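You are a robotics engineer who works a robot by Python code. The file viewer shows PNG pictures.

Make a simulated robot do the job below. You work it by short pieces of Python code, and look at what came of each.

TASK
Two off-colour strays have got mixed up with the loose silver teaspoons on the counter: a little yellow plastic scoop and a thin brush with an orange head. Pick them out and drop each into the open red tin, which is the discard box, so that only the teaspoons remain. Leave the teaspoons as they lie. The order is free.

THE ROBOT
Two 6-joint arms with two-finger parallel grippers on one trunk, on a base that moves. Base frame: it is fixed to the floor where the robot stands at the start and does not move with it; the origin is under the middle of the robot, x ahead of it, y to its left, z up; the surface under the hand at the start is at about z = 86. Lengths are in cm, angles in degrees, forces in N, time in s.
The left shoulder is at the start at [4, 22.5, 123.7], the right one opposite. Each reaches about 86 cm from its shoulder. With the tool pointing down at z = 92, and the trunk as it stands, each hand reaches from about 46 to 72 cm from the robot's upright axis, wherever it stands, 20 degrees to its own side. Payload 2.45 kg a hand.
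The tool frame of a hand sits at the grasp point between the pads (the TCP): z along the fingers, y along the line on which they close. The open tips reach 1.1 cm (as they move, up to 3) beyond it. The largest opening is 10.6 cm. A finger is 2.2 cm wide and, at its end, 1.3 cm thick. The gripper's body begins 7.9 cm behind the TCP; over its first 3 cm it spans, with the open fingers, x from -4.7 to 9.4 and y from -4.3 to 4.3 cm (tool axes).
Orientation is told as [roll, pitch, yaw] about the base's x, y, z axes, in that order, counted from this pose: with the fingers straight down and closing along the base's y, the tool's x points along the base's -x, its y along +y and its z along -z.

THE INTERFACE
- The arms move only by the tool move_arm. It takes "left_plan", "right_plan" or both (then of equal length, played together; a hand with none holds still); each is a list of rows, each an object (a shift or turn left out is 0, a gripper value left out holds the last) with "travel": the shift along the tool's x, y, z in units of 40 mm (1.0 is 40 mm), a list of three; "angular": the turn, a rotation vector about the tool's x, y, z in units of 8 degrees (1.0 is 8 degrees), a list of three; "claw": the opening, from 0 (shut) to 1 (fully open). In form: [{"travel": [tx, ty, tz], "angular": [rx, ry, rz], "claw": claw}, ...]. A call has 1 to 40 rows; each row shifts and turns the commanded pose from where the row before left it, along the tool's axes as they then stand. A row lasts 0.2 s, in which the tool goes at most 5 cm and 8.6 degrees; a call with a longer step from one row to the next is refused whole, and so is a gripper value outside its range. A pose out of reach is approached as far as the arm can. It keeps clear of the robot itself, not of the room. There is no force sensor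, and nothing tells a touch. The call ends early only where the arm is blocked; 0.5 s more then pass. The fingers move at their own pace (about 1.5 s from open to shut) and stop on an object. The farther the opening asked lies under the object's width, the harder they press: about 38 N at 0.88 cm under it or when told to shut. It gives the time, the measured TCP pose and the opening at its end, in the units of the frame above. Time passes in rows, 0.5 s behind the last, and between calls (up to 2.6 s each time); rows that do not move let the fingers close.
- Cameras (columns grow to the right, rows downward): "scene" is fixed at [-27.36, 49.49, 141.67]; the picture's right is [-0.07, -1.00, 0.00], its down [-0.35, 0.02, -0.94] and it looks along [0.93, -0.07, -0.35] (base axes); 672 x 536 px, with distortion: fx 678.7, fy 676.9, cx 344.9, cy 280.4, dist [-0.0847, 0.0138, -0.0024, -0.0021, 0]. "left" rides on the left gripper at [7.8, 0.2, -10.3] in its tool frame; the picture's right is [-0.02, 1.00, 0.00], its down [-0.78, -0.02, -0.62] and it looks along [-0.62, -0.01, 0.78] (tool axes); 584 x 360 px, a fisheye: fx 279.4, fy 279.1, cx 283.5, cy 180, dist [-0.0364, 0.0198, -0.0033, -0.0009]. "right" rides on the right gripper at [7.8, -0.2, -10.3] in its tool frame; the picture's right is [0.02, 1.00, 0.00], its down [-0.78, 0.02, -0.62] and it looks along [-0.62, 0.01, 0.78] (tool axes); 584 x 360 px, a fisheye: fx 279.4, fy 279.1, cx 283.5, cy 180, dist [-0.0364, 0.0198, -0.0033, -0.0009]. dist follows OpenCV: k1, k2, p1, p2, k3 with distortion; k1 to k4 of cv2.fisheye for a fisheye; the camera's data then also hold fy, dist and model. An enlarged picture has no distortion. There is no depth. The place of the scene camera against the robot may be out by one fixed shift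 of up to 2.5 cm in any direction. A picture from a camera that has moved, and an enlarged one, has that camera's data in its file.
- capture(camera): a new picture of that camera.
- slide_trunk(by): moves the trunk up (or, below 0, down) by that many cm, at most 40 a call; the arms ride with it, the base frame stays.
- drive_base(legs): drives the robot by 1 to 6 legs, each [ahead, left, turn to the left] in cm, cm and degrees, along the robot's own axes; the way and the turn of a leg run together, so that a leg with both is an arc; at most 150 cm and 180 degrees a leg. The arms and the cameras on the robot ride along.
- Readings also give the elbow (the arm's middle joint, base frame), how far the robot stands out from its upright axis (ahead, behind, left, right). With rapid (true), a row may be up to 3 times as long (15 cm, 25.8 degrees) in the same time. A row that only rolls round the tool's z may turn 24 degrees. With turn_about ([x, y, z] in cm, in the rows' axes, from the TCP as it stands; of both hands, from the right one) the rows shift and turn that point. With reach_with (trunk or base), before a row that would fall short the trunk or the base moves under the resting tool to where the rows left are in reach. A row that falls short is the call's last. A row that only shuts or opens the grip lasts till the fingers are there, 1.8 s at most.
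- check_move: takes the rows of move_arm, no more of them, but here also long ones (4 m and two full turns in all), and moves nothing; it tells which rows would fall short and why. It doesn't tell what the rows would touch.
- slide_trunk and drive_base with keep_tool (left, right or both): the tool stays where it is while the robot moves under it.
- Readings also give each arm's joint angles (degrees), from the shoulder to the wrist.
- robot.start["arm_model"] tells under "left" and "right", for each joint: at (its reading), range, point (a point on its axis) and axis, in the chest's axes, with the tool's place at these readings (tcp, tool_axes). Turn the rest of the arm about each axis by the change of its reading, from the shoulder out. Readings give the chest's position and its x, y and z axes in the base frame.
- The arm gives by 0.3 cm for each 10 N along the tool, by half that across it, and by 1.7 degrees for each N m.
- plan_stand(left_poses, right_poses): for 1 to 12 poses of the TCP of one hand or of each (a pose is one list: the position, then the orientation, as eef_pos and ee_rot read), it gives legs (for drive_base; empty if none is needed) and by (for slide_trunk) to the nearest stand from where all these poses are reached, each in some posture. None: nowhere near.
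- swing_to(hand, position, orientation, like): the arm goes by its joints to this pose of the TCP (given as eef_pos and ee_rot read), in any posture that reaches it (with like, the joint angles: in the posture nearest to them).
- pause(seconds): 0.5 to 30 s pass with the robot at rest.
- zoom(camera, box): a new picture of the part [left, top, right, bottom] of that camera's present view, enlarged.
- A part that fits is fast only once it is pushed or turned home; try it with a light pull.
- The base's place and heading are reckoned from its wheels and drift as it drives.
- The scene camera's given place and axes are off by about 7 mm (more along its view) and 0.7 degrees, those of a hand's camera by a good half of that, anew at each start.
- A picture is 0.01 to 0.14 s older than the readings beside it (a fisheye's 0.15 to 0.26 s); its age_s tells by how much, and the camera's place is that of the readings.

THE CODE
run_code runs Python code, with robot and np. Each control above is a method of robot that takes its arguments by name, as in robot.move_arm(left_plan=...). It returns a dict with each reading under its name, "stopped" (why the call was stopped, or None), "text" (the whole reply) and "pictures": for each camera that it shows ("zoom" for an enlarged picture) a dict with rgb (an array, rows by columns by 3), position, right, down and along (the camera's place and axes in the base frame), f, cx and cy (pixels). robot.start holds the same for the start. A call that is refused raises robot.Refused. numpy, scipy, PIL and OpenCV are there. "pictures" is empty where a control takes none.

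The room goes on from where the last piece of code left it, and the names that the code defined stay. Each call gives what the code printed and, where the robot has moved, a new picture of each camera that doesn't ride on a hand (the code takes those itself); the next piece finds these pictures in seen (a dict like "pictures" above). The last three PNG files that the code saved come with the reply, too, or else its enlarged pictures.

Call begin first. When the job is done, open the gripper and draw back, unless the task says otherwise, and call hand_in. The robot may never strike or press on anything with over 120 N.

Request:
begin()

```text
The code runs in /workdir/runs/start0.
time_s: 0.0
left_eef_pos: [51.25, 22.51, 111.59]
left_ee_rot: [0.0, 0.0, 0.0]
left_grip_width: 10.6
left_joint angles: [147.4, 0.0, 0.0, 93.7, 0.0, -53.7, 0.0]
left_elbow: [24.11, 22.08, 149.41]
right_eef_pos: [51.11, -22.44, 95.5]
right_ee_rot: [-0.1, 0.1, 0.1]
right_grip_width: 10.61
right_joint angles: [128.8, 0.0, 0.0, 95.2, 0.0, -33.6, 0.0]
right_elbow: [31.23, -22.42, 141.98]
trunk travel left (down, up): [-35.0, 15.5]
robot x, y, heading: [-0.08, 0.02, -0.1]
stands out: [55.9, 34.2, 39.0, 38.9]
chest position: [-0.01, 0.06, 123.75]
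chest axes: [[1.0, 0.0, -0.0001], [0.0, 1.0, 0.0], [0.0001, 0.0, 1.0]]
at 0 s; pictures: scene
```

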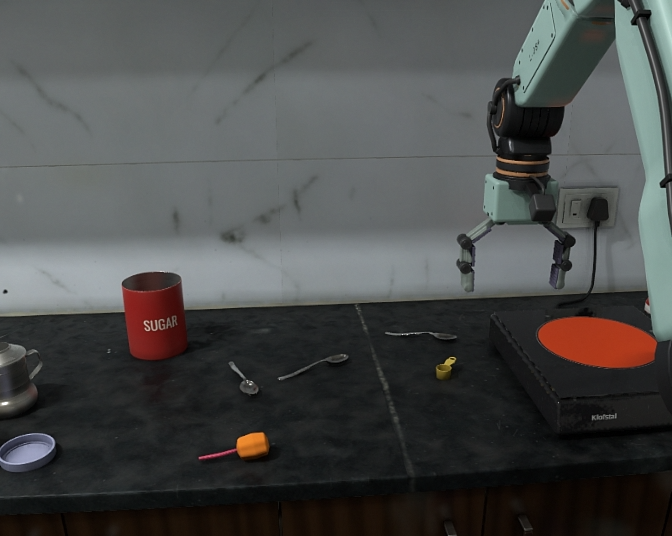

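```python
from PIL import Image
print(robot.start.keys())
for k,v in robot.start.items():
    if k not in('pictures',): print(k,v)
p=robot.start['pictures']['scene']
print({k:v for k,v in p.items() if k!='rgb'})
r=robot.capture(camera='left'); Image.fromarray(r['pictures']['left']['rgb']).save('l.png'); print({k:v for k,v in r['pictures']['left'].items() if k!='rgb'})
r=robot.capture(camera='right'); Image.fromarray(r['pictures']['right']['rgb']).save('r.png')
r=robot.zoom(camera='scene',box=[100,250,500,520]); Image.fromarray(r['pictures']['zoom']['rgb']).save('z.png');print({k:v for k,v in r['pictures']['zoom'].items() if k!='rgb'})
```

```text
dict_keys(['stopped', 'text', 'time_s', 'left_eef_pos', 'left_ee_rot', 'left_grip_width', 'left_joint angles', 'left_elbow', 'right_eef_pos', 'right_ee_rot', 'right_grip_width', 'right_joint angles', 'right_elbow', 'trunk travel left (down, up)', 'robot x, y, heading', 'stands out', 'chest position', 'chest axes', 'pictures', 'arm_model'])
stopped None
text time_s: 0.0
left_eef_pos: [51.25, 22.51, 111.59]
left_ee_rot: [0.0, 0.0, 0.0]
left_grip_width: 10.6
left_joint angles: [147.4, 0.0, 0.0, 93.7, 0.0, -53.7, 0.0]
left_elbow: [24.11, 22.08, 149.41]
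right_eef_pos: [51.11, -22.44, 95.5]
right_ee_rot: [-0.1, 0.1, 0.1]
right_grip_width: 10.61
right_joint angles: [128.8, 0.0, 0.0, 95.2, 0.0, -33.6, 0.0]
right_elbow: [31.23, -22.42, 141.98]
trunk travel left (down, up): [-35.0, 15.5]
robot x, y, heading: [-0.08, 0.02, -0.1]
stands out: [55.9, 34.2, 39.0, 38.9]
chest position: [-0.01, 0.06, 123.75]
chest axes: [[1.0, 0.0, -0.0001], [0.0, 1.0, 0.0], [0.0001, 0.0, 1.0]]
time_s 0.0
left_eef_pos [51.25, 22.51, 111.59]
left_ee_rot [0.0, 0.0, 0.0]
left_grip_width 10.6
left_joint angles [147.4, 0.0, 0.0, 93.7, 0.0, -53.7, 0.0]
left_elbow [24.11, 22.08, 149.41]
right_eef_pos [51.11, -22.44, 95.5]
right_ee_rot [-0.1, 0.1, 0.1]
right_grip_width 10.61
right_joint angles [128.8, 0.0, 0.0, 95.2, 0.0, -33.6, 0.0]
right_elbow [31.23, -22.42, 141.98]
trunk travel left (down, up) [-35.0, 15.5]
robot x, y, heading [-0.08, 0.02, -0.1]
stands out [55.9, 34.2, 39.0, 38.9]
chest position [-0.01, 0.06, 123.75]
chest axes [[1.0, 0.0, -0.0001], [0.0, 1.0, 0.0], [0.0001, 0.0, 1.0]]
arm_model {'left': {'at': [147.44, 0.0, 0.0, 93.7, 0.0, -53.74, 0.0], 'range': [[-66.0, 170.0], [-23.0, 147.0], [0.0, 0.0], [2.0, 144.0], [-164.0, 164.0], [-115.0, 115.0], [-172.0, 172.0]], 'point': [[3.99, 15.5, 0.0], [3.99, 22.5, 0.0], [9.24, 22.5, 8.22], [24.02, 22.51, 25.79], [33.92, 22.51, 22.25], [51.18, 22.51, 9.58], [51.18, 22.51, 4.08]], 'axis': [[0.0, -1.0, 0.0], [-0.8428, 0.0, 0.5382], [0.0, 0.0, 0.0], [0.0, 1.0, -0.0001], [-0.8063, 0.0, 0.5914], [0.0, -1.0, 0.0], [0.0, 0.0, 1.0]], 'slides': [False, False, False, False, False, False, False], 'tcp': [51.18, 22.51, -12.12], 'tool_axes': [[-1.0, 0.0001, 0.0], [0.0001, 1.0, 0.0], [0.0, 0.0, -1.0]]}, 'right': {'at': [128.75, 0.0, 0.0, 95.17, -0.01, -33.58, 0.0], 'range': [[-66.0, 170.0], [-23.0, 147.0], [0.0, 0.0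], [2.0, 144.0], [-164.0, 164.0], [-115.0, 115.0], [-172.0, 172.0]], 'point': [[3.99, -15.5, 0.0], [3.99, -22.5, 0.0], [11.6, -22.5, 6.11], [31.23, -22.49, 18.01], [39.3, -22.5, 11.28], [51.14, -22.5, -6.56], [51.15, -22.5, -12.06]], 'axis': [[0.0, -1.0, 0.0], [0.626, 0.0, -0.7798], [0.0, 0.0, 0.0], [0.0, 1.0, 0.0], [0.5532, 0.0, -0.833], [0.0001, -1.0, 0.0001], [0.0001, -0.0001, -1.0]], 'slides': [False, False, False, False, False, False, False], 'tcp': [51.15, -22.5, -28.26], 'tool_axes': [[-1.0, 0.0, -0.0001], [0.0, 1.0, -0.0001], [0.0001, -0.0001, -1.0]]}}
{'position': array([-27.36,  49.49, 141.67]), 'right': array([-0.0709, -0.9975,  0.    ]), 'down': array([-0.3491,  0.0248, -0.9368]), 'along': array([ 0.9344, -0.0664, -0.3499]), 'f': 678.7, 'cx': 344.9, 'cy': 280.4, 'fy': 676.9, 'dist': array([-0.0847,  0.0138, -0.0024, -0.0021,  0.    ]), 'model': 'radial', 'age_s': 0.118}
{'position': array([ 43.49,  22.75, 121.88]), 'right': array([2.090e-02, 9.998e-01, 1.000e-04]), 'down': array([ 0.7836, -0.0164,  0.6211]), 'along': array([ 0.6209, -0.0129, -0.7838]), 'f': 279.4, 'cx': 283.5, 'cy': 180.0, 'fy': 279.1, 'dist': array([-0.0364,  0.0198, -0.0033, -0.0009]), 'model': 'fisheye', 'age_s': 0.209}
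{'position': array([-27.36,  49.49, 141.67]), 'right': array([-0.0709, -0.9975,  0.    ]), 'down': array([-0.3491,  0.0248, -0.9368]), 'along': array([ 0.9344, -0.0664, -0.3499]), 'f': 1117.6, 'cx': 411.5, 'cy': 91.3, 'age_s': 0.118}
at 0 s; pictures: l.png, r.png, z.png
```

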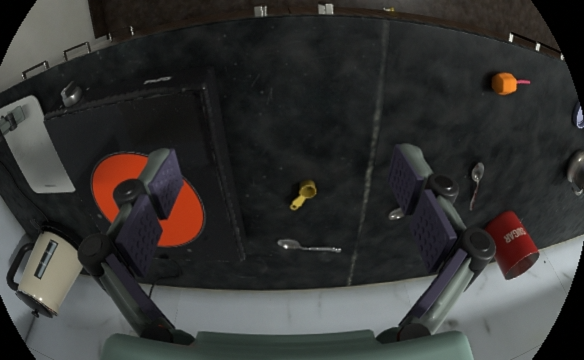

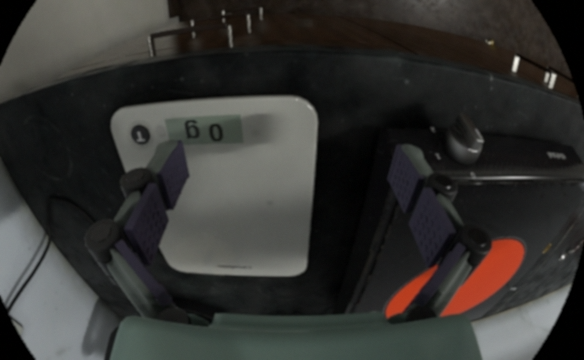

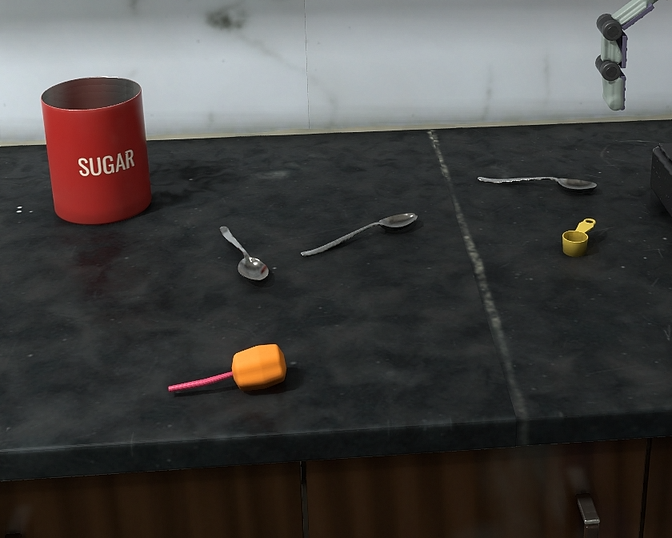

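```python
import cv2
from scipy.spatial.transform import Rotation as Rot
def ray(p,u,v):
    if 'dist' in p and p['dist'] is not None:
        K=np.array([[p['f'],0,p['cx']],[0,p.get('fy',p['f']),p['cy']],[0,0,1.]])
        pt=np.array([[[u,v]]],float)
        if p['model']=='fisheye': x,y=cv2.fisheye.undistortPoints(pt,K,np.array(p['dist'],float))[0,0]
        else: x,y=cv2.undistortPoints(pt,K,np.array(p['dist'],float))[0,0]
    else: x,y=(u-p['cx'])/p['f'],(v-p['cy'])/p['f']
    d=x*np.array(p['right'])+y*np.array(p['down'])+np.array(p['along'])
    return np.array(p['position'],float),d/np.linalg.norm(d)
def onz(p,u,v,z):
    o,d=ray(p,u,v); return o+d*(z-o[2])/d[2]
def proj(p,X):
    X=np.atleast_2d(np.array(X,float))-p['position']
    c=np.stack([X@p['right'],X@p['down'],X@p['along']],1)
    if 'dist' in p:
        K=np.array([[p['f'],0,p['cx']],[0,p.get('fy',p['f']),p['cy']],[0,0,1.]])
        if p['model']=='fisheye': return cv2.fisheye.projectPoints(c[:,None,:],np.zeros(3),np.zeros(3),K,np.array(p['dist'],float))[0][:,0]
        return cv2.projectPoints(c,np.zeros(3),np.zeros(3),K,np.array(p['dist'],float))[0][:,0]
    return np.stack([c[:,0]/c[:,2]*p['f']+p['cx'],c[:,1]/c[:,2]*p['f']+p['cy']],1)
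def tri(*obs):
    A=np.zeros((3,3));b=np.zeros(3);R=[]
    for p,u,v in obs:
        o,d=ray(p,u,v);M=np.eye(3)-np.outer(d,d);A+=M;b+=M@o;R.append((o,M))
    X=np.linalg.solve(A,b)
    return X.round(2),[round(float(np.linalg.norm(M@(X-o))),2) for o,M in R]
def cap(cam,name=None):
    p=robot.capture(camera=cam)['pictures'][cam]
    if name: Image.fromarray(p['rgb']).save(name)
    return p
def zm(cam,box,name=None):
    p=robot.zoom(camera=cam,box=box)['pictures']['zoom']
    if name: Image.fromarray(p['rgb']).save(name)
    return p
S0=robot.start['pictures']['scene']
L0=cap('left')
print('scoop',tri((S0,443.5,368),(L0,308,189)))
print('brush',tri((S0,253,446),(L0,504,83)))
print('brush tip',tri((S0,199,459),(L0,530,82)))
print('spoon',tri((S0,386,333),(L0,341,250)))
print('spoon',tri((S0,249,387),(L0,478,170)))
print('tin',tri((S0,152,281),(L0,522,265)))
for n,(u,v) in dict(scoop=(443,377),brush=(253,456),tip=(199,460),tin=(158,357),edge=(300,485),back=(300,306),hob=(490,345),hob2=(557,436),lid=(27,458),pot=(10,410)).items(): print(n,onz(S0,u,v,86).round(1))
Z1=zm('left',[270,160,350,230],'z1.png')
Z2=zm('scene',[180,410,292,490],'z2.png')
Z3=zm('scene',[390,320,502,400],'z3.png')
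```

```text
scoop (array([71.81, 25.97, 88.46]), [0.05, 0.05])
brush (array([51.55, 56.51, 88.35]), [0.12, 0.12])
brush tip (array([50.32, 63.81, 87.53]), [0.26, 0.26])
spoon (array([89.3 , 33.5 , 87.29]), [0.27, 0.27])
spoon (array([68.87, 58.04, 87.79]), [0.03, 0.03])
tin (array([86.31, 75.53, 99.97]), [0.09, 0.09])
scoop [73.1 25.6 86. ]
brush [52.4 56.6 86. ]
tip [51.9 64.  86. ]
tin [84.  75.4 86. ]
edge [45.5 50.2 86. ]
back [106.4  49.6  86. ]
hob [84.7 14.2 86. ]
hob2 [53.9 12.6 86. ]
lid [53.4 88.1 86. ]
pot [66.6 95.5 86. ]
at 0 s; pictures: z1.png, z2.png, z3.png
```

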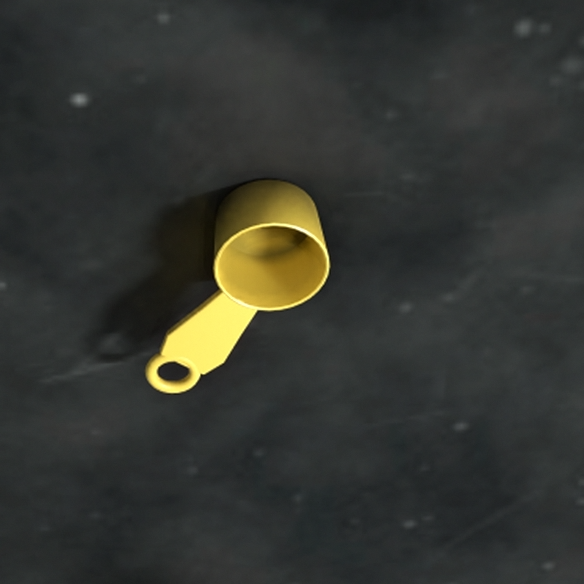

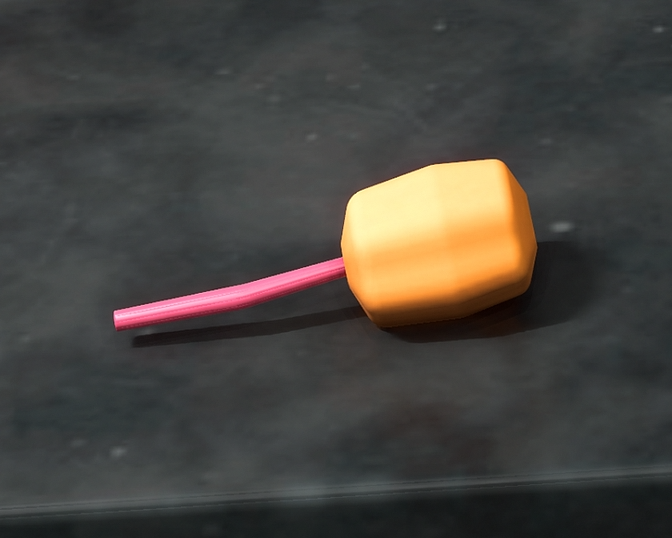

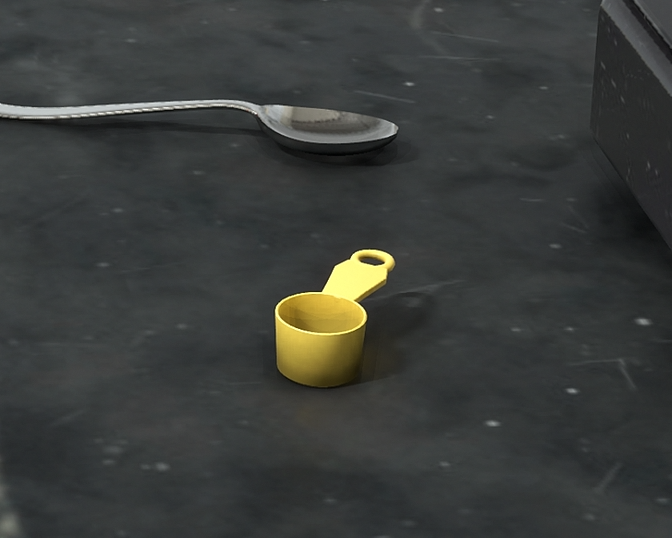

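```python
R0=np.diag([-1.,1,-1])
def Rm(rpy): return Rot.from_euler('xyz',rpy,degrees=True).as_matrix()@R0
def rpy(R): return Rot.from_matrix(R@R0.T).as_euler('xyz',degrees=True)
ST=dict(robot.start)
def upd(r):
    for k,v in r.items():
        if k not in('pictures','text'): ST[k]=v
    return r
def pose(h): return np.array(ST[h+'_eef_pos'],float),Rm(ST[h+'_ee_rot'])
def rows_to(p,R,p1,R1,step=3.0,ang=6.0,claw=None,ease=True):
    p1=np.array(p1,float)
    rv=Rot.from_matrix(R.T@R1).as_rotvec()
    n=max(1,int(np.ceil(max(np.linalg.norm(p1-p)/step,np.degrees(np.linalg.norm(rv))/ang))))
    w=np.ones(n)
    if ease and n>=2: w=np.r_[0.5,np.ones(n-1),0.5]
    s=np.r_[0,np.cumsum(w)/w.sum()]
    rows=[]
    for a,b in zip(s[:-1],s[1:]):
        Ra=R@Rot.from_rotvec(rv*a).as_matrix()
        row={'travel':list(map(float,Ra.T@((p1-p)*(b-a))/4)),'angular':list(map(float,np.degrees(rv*(b-a))/8))}
        if claw is not None: row['claw']=claw
        rows.append(row)
    return rows
def plan(h,wps,**k):
    p,R=pose(h);rows=[]
    for p1,o in wps:
        R1=R if o is None else (Rm(o) if np.ndim(o)==1 else o)
        rows+=rows_to(p,R,p1,R1,**k);p,R=np.array(p1,float),R1
    return rows
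def show(h='left'):
    print('t',ST['time_s'],'stopped',ST['stopped'],h,ST[h+'_eef_pos'],ST[h+'_ee_rot'],'w',ST[h+'_grip_width'],'J',ST[h+'_joint angles'],'elb',ST[h+'_elbow'],'base',ST['robot x, y, heading'],'out',ST['stands out'],'chest',ST['chest position'])
def go(h,wps,**k):
    rows=plan(h,wps,**k)
    for i in range(0,len(rows),40):
        r=upd(robot.move_arm(**{h+'_plan':rows[i:i+40]}))
        if r['stopped']: print(r['text']);break
    show(h);return r
def chk(h,wps):
    r=robot.check_move(**{h+'_plan':plan(h,wps,step=12,ang=24,ease=False)});print(r['text']);return r
def grip(h,c):
    r=upd(robot.move_arm(**{h+'_plan':[{'claw':c}]}));show(h);return r
chk('right',[([51,-22.5,113],None),([40,-22.5,113],[0,10,0])])
go('right',[([51,-22.5,113],None),([40,-22.5,113],[0,10,0])])
Rr=cap('right','r.png')
print(robot.plan_stand(left_poses=[[72,26,88,0,0,-25]])['text'])
print(robot.plan_stand(left_poses=[[85,75,104,0,0,0]])['text'])
print(robot.plan_stand(left_poses=[[85,75,104,0,-40,0]])['text'])
```

```text
every row is in reach
t 3.0 stopped None right [39.99, -22.63, 113.03] [0.2, 9.6, 0.0] w 10.61 J [159.6, 0.5, 0.0, 111.3, -0.3, -57.9, 0.1] elb [17.98, -22.7, 153.24] base [-0.08, 0.02, -0.1] out [55.8, 34.2, 39.0, 38.9] chest [-0.04, 0.06, 123.73]
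legs: [[7.5, 22.5, 0.0], [0.0, 0.0, -60.0]]
by: 10.0
legs: None
by: None
legs: [[0.0, 52.5, 0.0], [0.0, 0.0, -30.0]]
by: 0.0
at 3 s; pictures: scene, r.png
```

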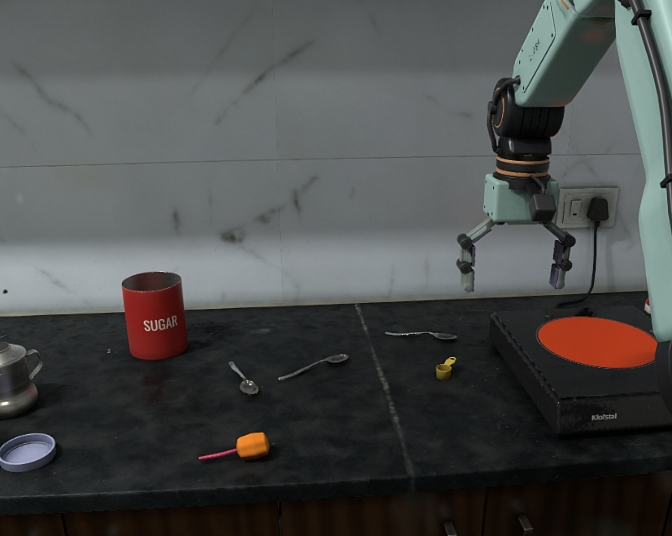

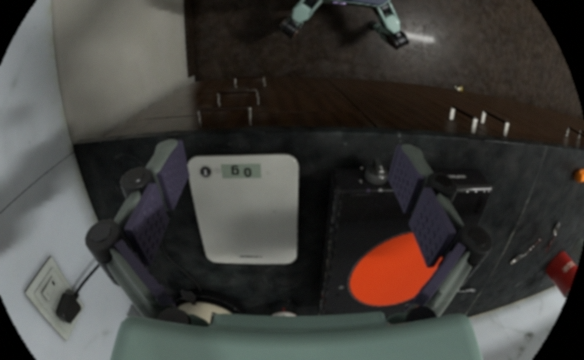

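```python
for n,(u,v,z) in dict(w1=(288,37,5),w2=(401,48,5),w2b=(401,48,0),w2c=(401,48,12),cab=(300,81,10),cab0=(300,81,0),edge=(300,132,86),edge2=(450,135,86)).items(): print(n,onz(Rr,u,v,z).round(1))
print(tri((S0,449,527),(L0,324,5)),tri((S0,524,521),(L0,261,7)))
Zr=zm('right',[240,0,460,140],'z1.png')
for pit in (-15,-25,-35):
    print(pit);chk('left',[([71.5,26,100],[0,pit,-25]),([71.8,26,87.5],None)])
```

```text
w1 [ 32.5 -20.3   5. ]
w2 [32.5 29.7  5. ]
w2b [32.4 31.9  0. ]
w2c [32.5 26.6 12. ]
cab [ 50.9 -15.1  10. ]
cab0 [ 52.4 -14.4   0. ]
edge [ 47.2 -20.   86. ]
edge2 [46.1  5.4 86. ]
(array([45.22, 29.4 , 77.67]), [0.61, 0.61]) (array([45.25, 19.4 , 78.12]), [0.03, 0.03])
-15
left hand would fall short: row 4 (row 4: the arm is stretched; short by 1.1 cm and 0.0 degrees; the last pose is in reach with the trunk moved by -5.0 cm; with reach_with the robot looks for a place from which the rows are in reach)
-25
every row is in reach
-35
every row is in reach
at 3 s; pictures: scene, z1.png
```

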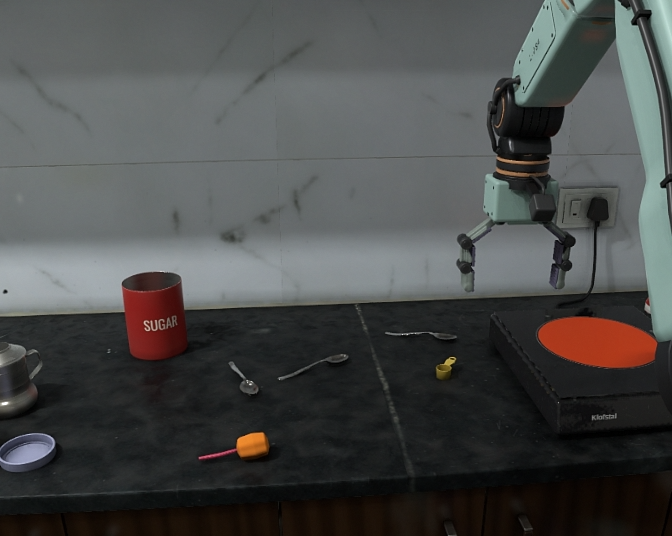

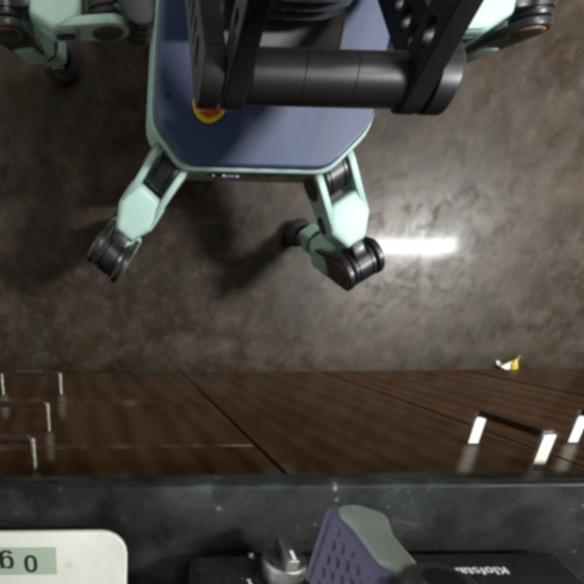

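```python
w=[([42,42,113],[0,30,0])]
c=chk('left',w)
if 'every row' in c['text']:
    go('left',w)
    L1=cap('left','l.png')
```

```text
every row is in reach
t 5.5 stopped None left [41.81, 41.96, 113.07] [-0.2, 29.8, -0.1] w 10.6 J [142.0, 28.2, 0.0, 79.4, -27.8, -91.2, -5.2] elb [24.09, 37.9, 144.4] base [-0.08, 0.02, -0.1] out [58.0, 34.2, 49.4, 38.9] chest [0.08, -0.0, 123.81]
at 5 s; pictures: scene, l.png
```

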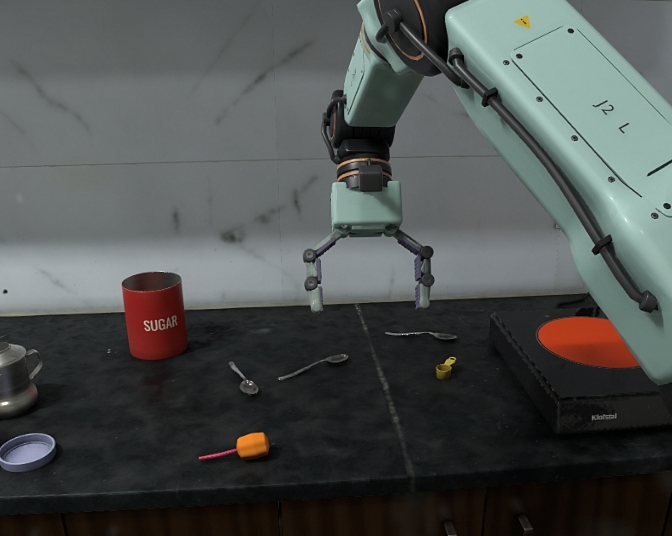

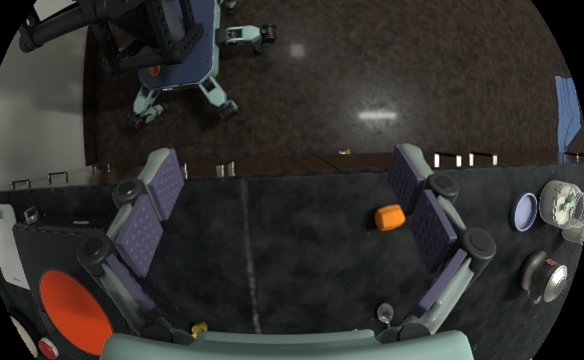

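```python
print('towel',[onz(L1,558,110,z).round(0) for z in (50,70,80)], 'litter',onz(L1,345,151,0).round(1))
print('wheel',onz(L1,227,121,3).round(1),onz(L1,133,129,3).round(1),onz(L1,276,33,3).round(1))
go('left',[([52,30,112],[0,0,0])])
r=upd(robot.drive_base(legs=[[3,0,0]]));show()
w=[([67.5,27.8,100],[0,-20,-25])]
c=chk('left',w+[([71.2,26.2,89.2],None)])
go('left',w)
L2=cap('left','l.png')
```

```text
towel [array([ 24., 157.,  50.]), array([ 28., 127.,  70.]), array([ 31., 112.,  80.])] litter [46.5 68.4  0. ]
wheel [31.8 15.4  3. ] [ 31.9 -33.9   3. ] [-9.  38.1  3. ]
t 7.3 stopped None left [52.22, 30.09, 111.92] [0.2, 0.4, 0.0] w 10.6 J [145.8, 12.0, 0.0, 88.9, -12.0, -57.2, -0.3] elb [24.33, 28.99, 148.22] base [-0.08, 0.02, -0.1] out [57.0, 34.2, 39.0, 38.9] chest [0.12, 0.05, 123.81]
t 9.3 stopped None left [55.13, 29.86, 112.0] [0.0, 0.1, -0.1] w 10.6 J [145.8, 12.1, 0.0, 89.0, -11.9, -57.0, -0.3] elb [27.25, 29.57, 148.54] base [2.86, -0.09, 0.3] out [56.9, 34.5, 39.0, 38.9] chest [2.76, -0.12, 123.75]
every row is in reach
t 12.1 stopped None left [67.45, 28.0, 99.82] [-0.2, -19.9, -25.0] w 10.6 J [123.5, 11.4, 0.0, 74.5, 9.8, -32.6, -43.0] elb [35.22, 28.99, 138.9] base [2.88, -0.08, 0.3] out [68.5, 34.5, 39.0, 38.9] chest [3.09, 0.07, 123.74]
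at 12 s; pictures: scene, l.png
```

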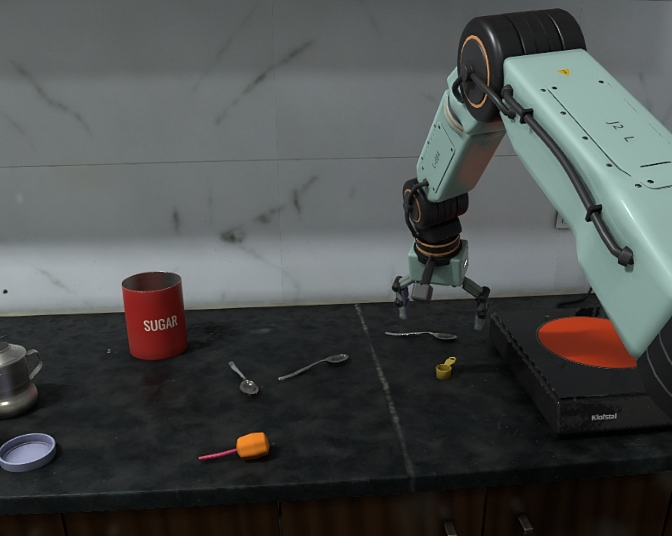

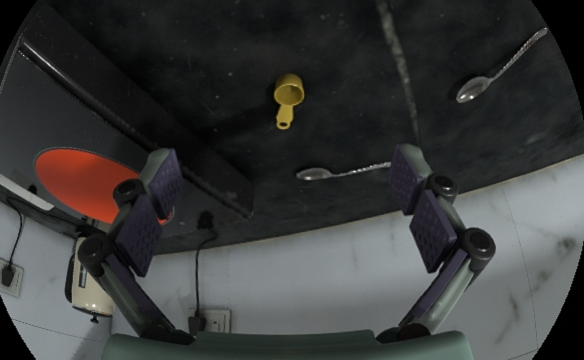

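```python
grip('left',0.22)
robot.pause(seconds=0.5)
Z4=zm('left',[250,60,330,140],'z1.png')
L3=cap('left','l.png')
Z5=zm('scene',[390,260,502,390],'z2.png')
```

```text
t 14.6 stopped None left [67.58, 28.0, 99.74] [-0.2, -20.0, -25.0] w 2.37 J [123.2, 11.4, 0.0, 74.1, 9.8, -32.8, -43.1] elb [35.38, 28.98, 138.56] base [2.88, -0.08, 0.3] out [67.5, 34.5, 39.0, 38.9] chest [3.03, 0.07, 123.69]
at 15 s; pictures: scene, z1.png, l.png, z2.png
```

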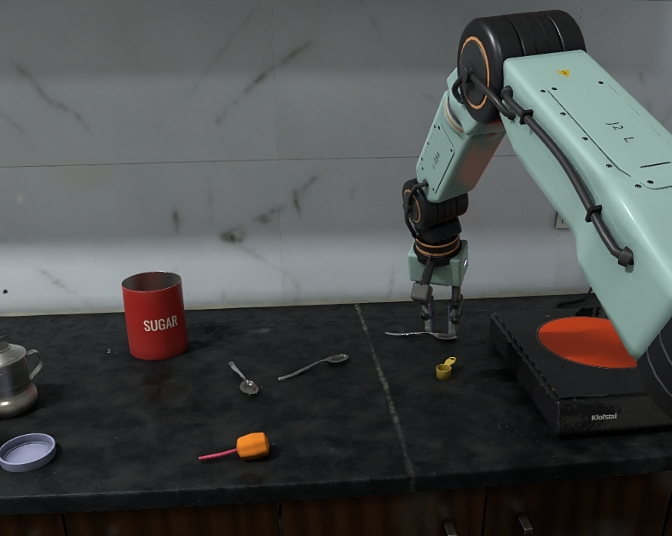

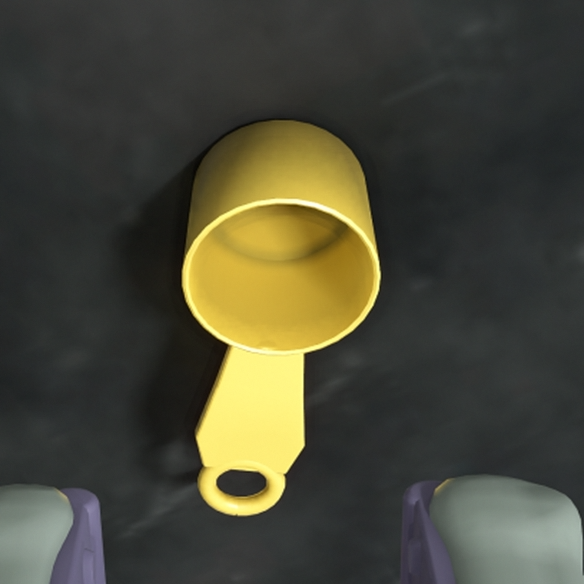

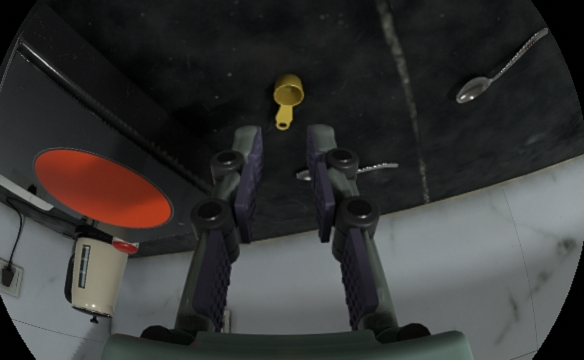

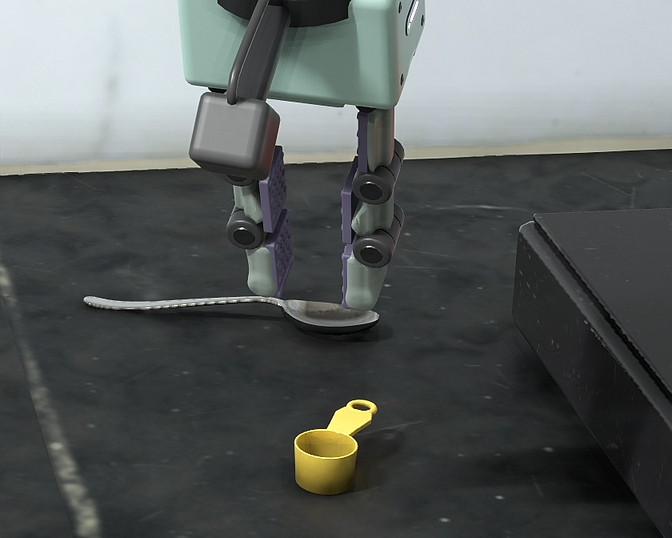

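```python
print('rim',tri((Z4,281,277),(Z1,272,266)),tri((Z4,281,277),(Z1,272,266),(Z3,321,313)),tri((Z4,281,277),(Z3,321,313)))
print('ring',tri((Z4,241,483),(Z1,173,373)),tri((Z4,241,483),(Z1,173,373),(Z3,372,260)),tri((Z4,241,483),(Z3,372,260)))
for z in (87.5,88,88.5): print(z,onz(Z4,281,277,z).round(2),np.linalg.norm(onz(Z4,182,277,z)-onz(Z4,381,277,z)).round(2),onz(Z4,241,483,z).round(2))
p,R=pose('left')
def T(x): return p+R@np.array(x,float)
for z in (1.1,2,3):
    print(z,proj(L3,[T([1.1,-1.19,z]),T([1.1,1.19,z]),T([-1.1,1.19,z])]).round(1).tolist(),proj(Z5,[T([1.1,-1.19,z]),T([1.1,1.19,z]),T([-1.1,1.19,z])]).round(0).tolist())
X,_=tri((Z4,95,492),(Z5,345,305));print(R.T@(X-p),_)
X,_=tri((Z4,408,487),(Z5,277,297));print(R.T@(X-p),_)
# cup height from scene
o,d=ray(Z3,321,313);t=(71.8-o[0])/d[0];A=o+t*d
o,d=ray(Z3,321,386);t=(70.7-o[0])/d[0];B=o+t*d;print(A,B)
```

```text
rim (array([72.47, 26.09, 88.26]), [0.12, 0.12]) (array([72.46, 25.97, 88.21]), [0.15, 0.2, 0.25]) (array([72.48, 25.88, 88.08]), [0.18, 0.18])
ring (array([75.82, 23.87, 88.16]), [0.14, 0.14]) (array([75.85, 23.74, 88.07]), [0.14, 0.22, 0.24]) (array([75.96, 23.61, 87.87]), [0.16, 0.16])
87.5 [72.92 25.86 87.5 ] 2.69 [76.26 23.61 87.5 ]
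88 [72.52 26.04 88.  ] 2.62 [75.78 23.84 88.  ]
88.5 [72.13 26.22 88.5 ] 2.55 [75.29 24.08 88.5 ]
1.1 [[260.1, 143.0], [309.7, 142.1], [308.3, 178.1]] [[334.0, 278.0], [272.0, 268.0], [286.0, 230.0]]
2 [[261.4, 134.0], [308.3, 133.1], [307.2, 168.1]] [[335.0, 295.0], [273.0, 286.0], [287.0, 247.0]]
3 [[262.6, 125.1], [306.8, 124.3], [306.0, 158.0]] [[336.0, 314.0], [274.0, 304.0], [288.0, 266.0]]
[ 1.06653345 -1.40622498  2.63900316] [0.18, 0.18]
[1.22127878 1.1306719  2.49933175] [0.1, 0.1]
[71.8        25.87184573 88.49131615] [70.7        26.01473451 86.78671776]
at 15 s; pictures: none, as the robot has not moved
```

```python
grip('left',0.47)
Rg=Rm([0,-15,-33])
C=np.array([72.45,26.05,87.6])
G=C-Rg[:,2]*2.0
print(G)
chk('left',[(G-Rg[:,2]*4,Rg),(G,Rg)])
go('left',[(G-Rg[:,2]*4,Rg)],step=2)
robot.pause(seconds=0.5)
L4=cap('left','l.png')
Z6=zm('left',[225,50,345,170],'z1.png')
def ortho(p,z,xr,yr,res=0.04):
    xs=np.arange(xr[0],xr[1],res);ys=np.arange(yr[0],yr[1],res)
    X,Y=np.meshgrid(xs[::-1],ys[::-1],indexing='ij')
    uv=proj(p,np.stack([X.ravel(),Y.ravel(),np.full(X.size,z)],1)).reshape(*X.shape,2).astype(np.float32)
    return cv2.remap(np.ascontiguousarray(p['rgb']),uv[...,0],uv[...,1],cv2.INTER_LINEAR)
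Image.fromarray(np.clip(np.hstack([ortho(q,86,(66,80),(21,31)) for q in (Z1,Z4,Z6)]).astype(float)*2,0,255).astype(np.uint8)).save('o.png')
```

```text
t 15.9 stopped None left [67.58, 27.99, 99.73] [-0.2, -19.9, -25.0] w 4.94 J [123.2, 11.4, 0.0, 74.0, 9.8, -32.9, -43.0] elb [35.27, 28.9, 138.73] base [2.88, -0.08, 0.3] out [68.0, 34.5, 39.0, 38.9] chest [3.01, 0.07, 123.69]
[72.01587217 26.33192591 89.53185165]
every row is in reach
t 17.6 stopped None left [71.04, 26.93, 93.38] [0.1, -15.1, -32.9] w 4.94 J [106.0, 7.8, 0.0, 50.3, 10.7, -44.4, -47.4] elb [38.93, 27.02, 129.86] base [2.88, -0.09, 0.3] out [71.6, 34.5, 39.0, 38.9] chest [2.91, -0.07, 123.84]
at 18 s; pictures: scene, l.png, z1.png, o.png
```

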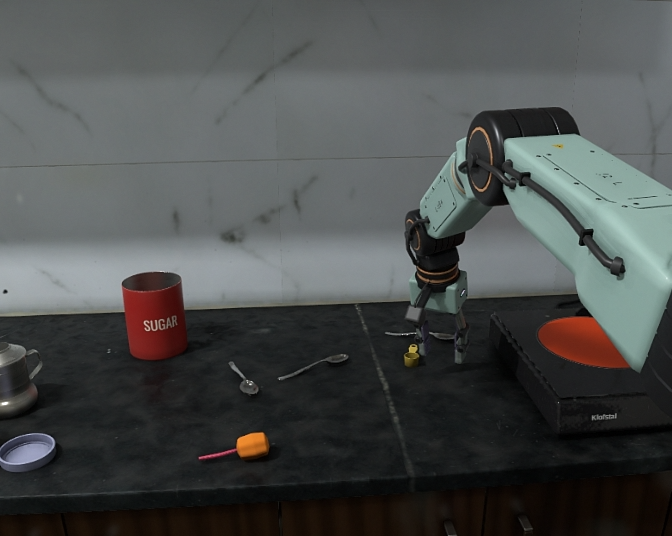

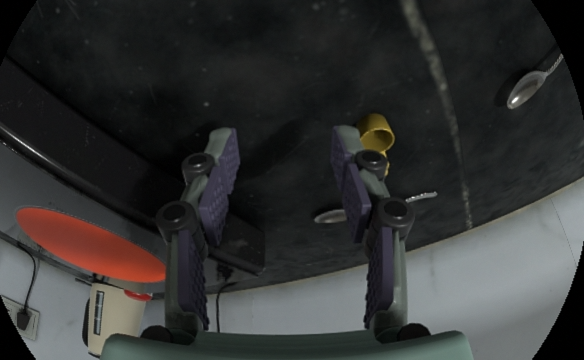

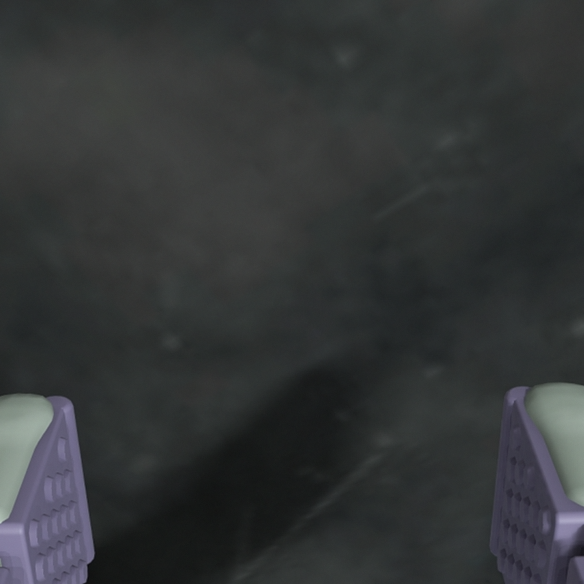

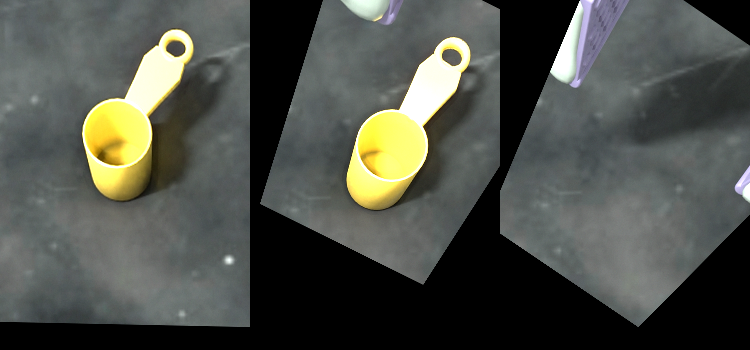

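```python
S1=seen['scene']
p,R=pose('left')
go('left',[(p+[0,0,4],None),([70.5,31,98.5],[0,-20,-15])],step=2)
robot.pause(seconds=0.5)
L5=cap('left','l.png')
Z7=zm('scene',[360,300,472,390],'z2.png')
```

```text
t 20.2 stopped None left [70.6, 30.9, 98.51] [0.0, -19.8, -15.4] w 4.94 J [116.9, 12.1, 0.0, 63.2, 5.8, -35.6, -31.3] elb [36.61, 29.34, 135.23] base [2.88, -0.09, 0.3] out [70.5, 34.5, 39.0, 38.9] chest [2.92, -0.04, 123.84]
at 21 s; pictures: scene, l.png, z2.png
```

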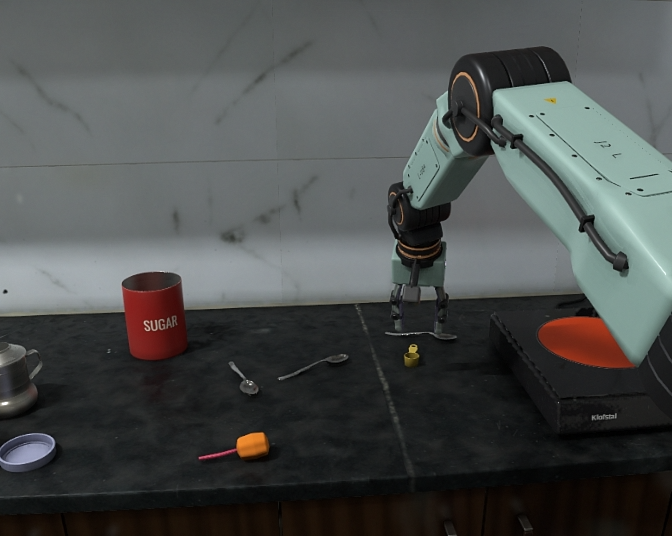

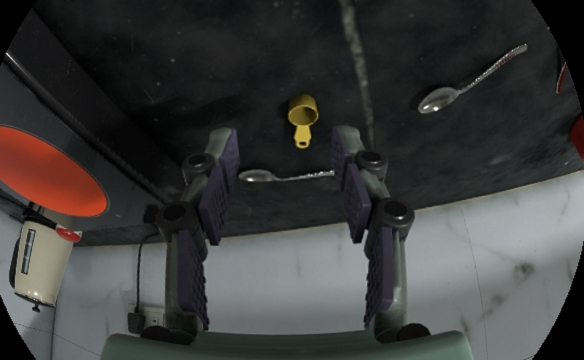

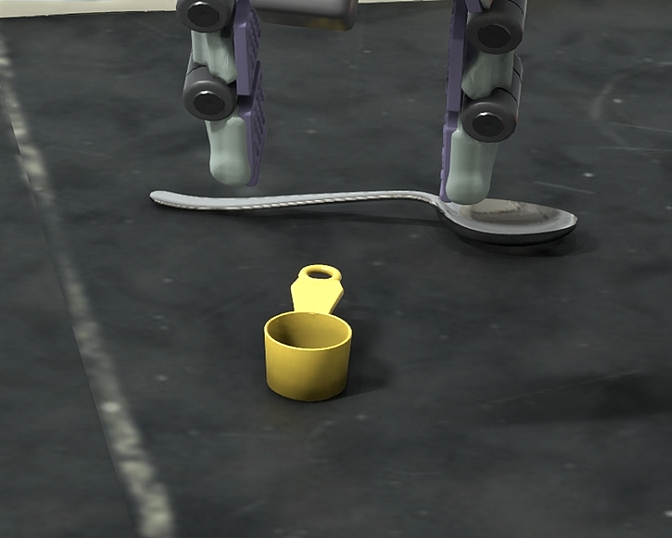

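```python
Z8=zm('left',[262,80,342,160],'z1.png')
def yel(p):
    h=cv2.cvtColor(p['rgb'],cv2.COLOR_RGB2HSV);return (h[...,0]>18)&(h[...,0]<35)&(h[...,1]>90)&(h[...,2]>50)
# counter height by texture match between hand views
from scipy import ndimage as ni
def hp(a):
    g=a.astype(np.float32).mean(2);return ni.gaussian_filter(g,1.0)-ni.gaussian_filter(g,8)
for (a,b,xr,yr) in [(L0,L5,(62,80),(34,42)),(L3,L4,(66,82),(34,42)),(L4,L5,(66,80),(35,42)),(L0,L4,(64,78),(33,42))]:
    out=[]
    for z in np.arange(85,87.6,0.25):
        A=hp(ortho(a,z,xr,yr,0.08));B=hp(ortho(b,z,xr,yr,0.08))
        m=cv2.matchTemplate(A,B[12:-12,12:-12],cv2.TM_CCOEFF_NORMED);_,mx,_,loc=cv2.minMaxLoc(m)
        out.append((float(z),round(float(m[12,12]),2),(loc[1]-12,loc[0]-12)))
    print(out)
```

```text
[(85.0, 0.59, (-5, -3)), (85.25, 0.69, (-4, -2)), (85.5, 0.76, (-4, -1)), (85.75, 0.79, (-3, 0)), (86.0, 0.78, (-3, 1)), (86.25, 0.74, (-2, 1)), (86.5, 0.66, (-2, 2)), (86.75, 0.54, (-1, 3)), (87.0, 0.4, (-1, 4)), (87.25, 0.25, (0, 5)), (87.5, 0.1, (0, 5))]
[(85.0, 0.65, (3, 2)), (85.25, 0.67, (3, 2)), (85.5, 0.69, (3, 2)), (85.75, 0.7, (3, 1)), (86.0, 0.71, (3, 1)), (86.25, 0.73, (3, 1)), (86.5, 0.73, (4, 1)), (86.75, 0.74, (4, 0)), (87.0, 0.73, (4, 0)), (87.25, 0.73, (4, 0)), (87.5, 0.72, (4, 0))]
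[(85.0, 0.65, (-3, -2)), (85.25, 0.68, (-3, -1)), (85.5, 0.71, (-3, -1)), (85.75, 0.73, (-3, -1)), (86.0, 0.74, (-3, 0)), (86.25, 0.74, (-2, 0)), (86.5, 0.73, (-2, 1)), (86.75, 0.71, (-2, 1)), (87.0, 0.67, (-2, 1)), (87.25, 0.63, (-2, 2)), (87.5, 0.57, (-2, 2))]
[(85.0, 0.73, (-3, -1)), (85.25, 0.76, (-2, 0)), (85.5, 0.77, (-2, 0)), (85.75, 0.77, (-1, 0)), (86.0, 0.77, (0, 1)), (86.25, 0.75, (0, 1)), (86.5, 0.72, (1, 2)), (86.75, 0.67, (1, 2)), (87.0, 0.62, (2, 2)), (87.25, 0.55, (2, 3)), (87.5, 0.48, (3, 3))]
at 21 s; pictures: z1.png
```

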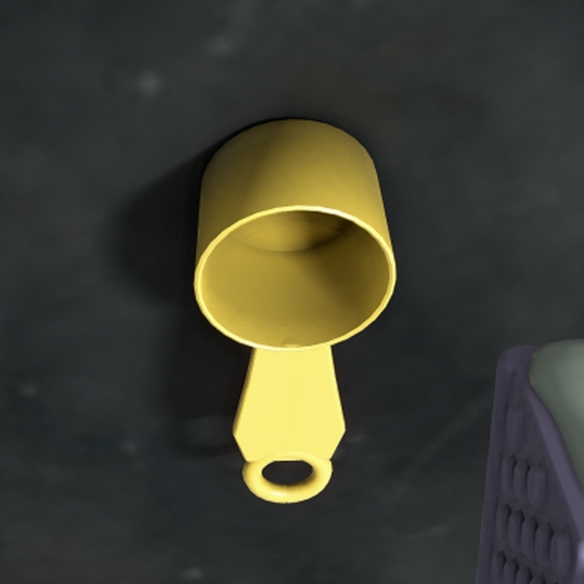

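```python
print(tri((Z8,295,278),(Z7,308,331)),tri((Z8,287,473),(Z7,320,272)))
for z in (87.8,88.0,88.2): print(z,onz(Z8,295,278,z).round(2),np.linalg.norm(onz(Z8,194,278,z)-onz(Z8,397,278,z)).round(2),onz(Z8,287,473,z).round(2))
print('base near edge',onz(Z8,290,119,86).round(2))
c=onz(Z8,295,278,88.0);e=onz(Z8,287,473,88.0)-c;yaw=np.degrees(np.arctan2(e[1],e[0]));print(yaw)
for pit in (-15,-20,-25):
    Rg=Rm([0,pit,yaw]);G=np.array([c[0],c[1],87.5])-Rg[:,2]*2.0
    print(pit,G);chk('left',[(G-Rg[:,2]*4,Rg),(G,Rg)])
```

```text
(array([77.48, 30.66, 88.07]), [0.27, 0.27]) (array([81.21, 29.69, 88.14]), [0.27, 0.27])
87.8 [77.8  30.88 87.8 ] 2.65 [81.65 29.88 87.8 ]
88.0 [77.6  30.92 88.  ] 2.62 [81.41 29.92 88.  ]
88.2 [77.4  30.95 88.2 ] 2.59 [81.17 29.97 88.2 ]
base near edge [76.77 31.14 86.  ]
-14.608262579501636
-15 [77.09893973 31.04561782 89.43185165]
left hand would fall short: row 1, 2 (row 1: the arm is stretched; short by 0.9 cm and 1.0 degrees; no clear posture reaches the last pose from here; it does with the base 10.0 cm ahead and 0.0 to the left; it does with the tool turned by [15.0, -26.0, 6.0] degrees about the base axes; with reach_with the robot looks for a place from which the rows are in reach)
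-20 [76.93791685 31.08758594 89.37938524]
left hand would fall short: row 2 (row 2: the arm is stretched; short by 1.5 cm and 0.0 degrees; the last pose is in reach with the trunk moved by -5.0 cm; with reach_with the robot looks for a place from which the rows are in reach)
-25 [76.78193164 31.12824106 89.31261557]
every row is in reach
at 21 s; pictures: scene
```

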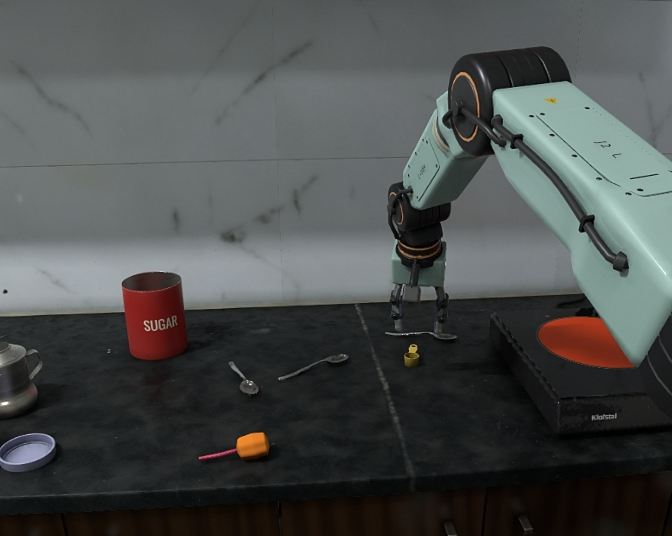

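```python
r=upd(robot.slide_trunk(by=-7,keep_tool='left'));show();show('right')
Rg=Rm([0,-24,yaw]);G=np.array([c[0],c[1],87.5])-Rg[:,2]*2.0
k=chk('left',[(G-Rg[:,2]*3.5,Rg),(G,Rg)])
go('left',[(G-Rg[:,2]*3.5,Rg)],step=1.5)
robot.pause(seconds=0.5)
L6=cap('left','l.png')
Z9=zm('left',[225,60,345,180],'z1.png')
```

```text
t 22.4 stopped None left [70.61, 30.96, 98.55] [0.0, -19.8, -15.3] w 4.94 J [124.0, 12.2, 0.0, 63.7, 2.8, -41.9, -28.3] elb [35.11, 29.34, 131.98] base [2.88, -0.09, 0.3] out [70.6, 34.5, 39.0, 38.9] chest [2.9, -0.05, 117.04]
t 22.4 stopped None right [42.92, -22.61, 106.12] [0.1, 9.8, 0.0] w 10.61 J [159.1, 0.4, 0.0, 111.3, -0.2, -57.8, 0.0] elb [21.26, -22.64, 146.23] base [2.88, -0.09, 0.3] out [70.6, 34.5, 39.0, 38.9] chest [2.9, -0.05, 117.04]
every row is in reach
t 24.3 stopped None left [75.38, 31.49, 92.58] [-0.1, -23.9, -14.4] w 4.94 J [109.0, 11.6, 0.0, 46.7, 10.2, -40.9, -32.7] elb [37.93, 29.02, 124.88] base [2.88, -0.09, 0.3] out [75.4, 34.5, 39.0, 38.9] chest [2.91, -0.04, 117.04]
at 25 s; pictures: scene, l.png, z1.png
```

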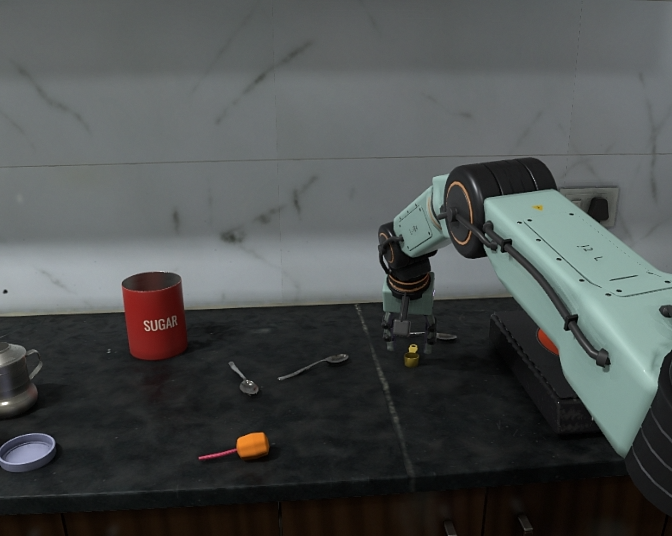

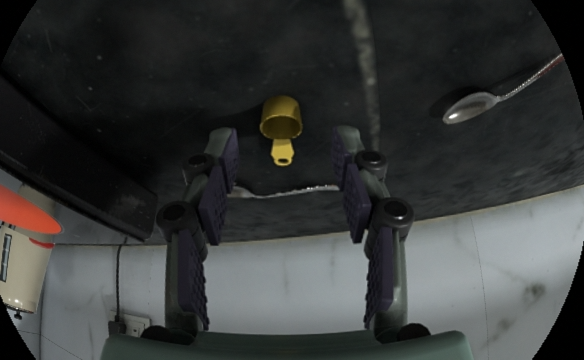

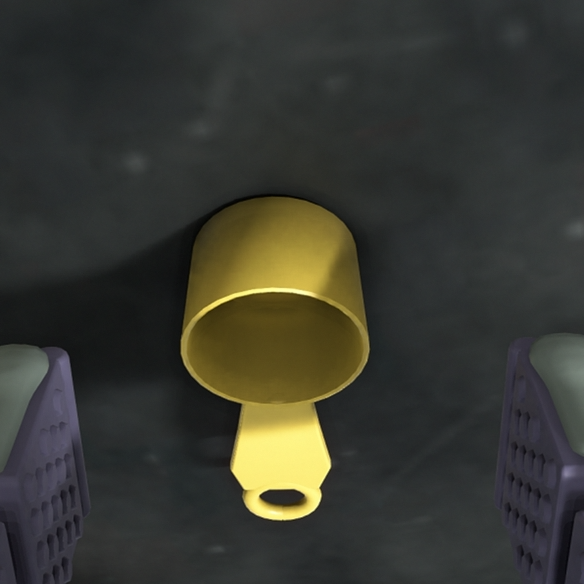

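```python
c2=onz(Z9,275,347,88.0);print(c2,np.linalg.norm(onz(Z9,180,347,88)-onz(Z9,370,347,88)),tri((Z9,275,347),(Z8,295,279)))
G=np.array([c2[0],c2[1],87.5])-Rg[:,2]*2.0;print(G)
if np.linalg.norm(c2-c)<0.6:
    go('left',[(G,Rg)],step=1.0)
    robot.pause(seconds=0.5)
    L7=cap('left','l.png')
    Z10=zm('left',[225,80,345,200],'z1.png')
    Z11=zm('scene',[360,300,472,390],'z2.png')
```

```text
[77.76860694 30.694276   88.        ] 2.65424605101608 (array([76.57, 31.07, 89.02]), [0.04, 0.04])
[76.98143096 30.89944121 89.32709092]
t 26.4 stopped None left [76.94, 30.82, 89.38] [0.0, -24.3, -14.6] w 4.94 J [100.0, 10.2, 0.0, 34.8, 12.0, -43.4, -32.1] elb [39.12, 28.19, 119.9] base [2.88, -0.09, 0.3] out [77.1, 34.5, 39.0, 38.9] chest [2.88, -0.05, 117.04]
at 27 s; pictures: scene, l.png, z1.png, z2.png
```

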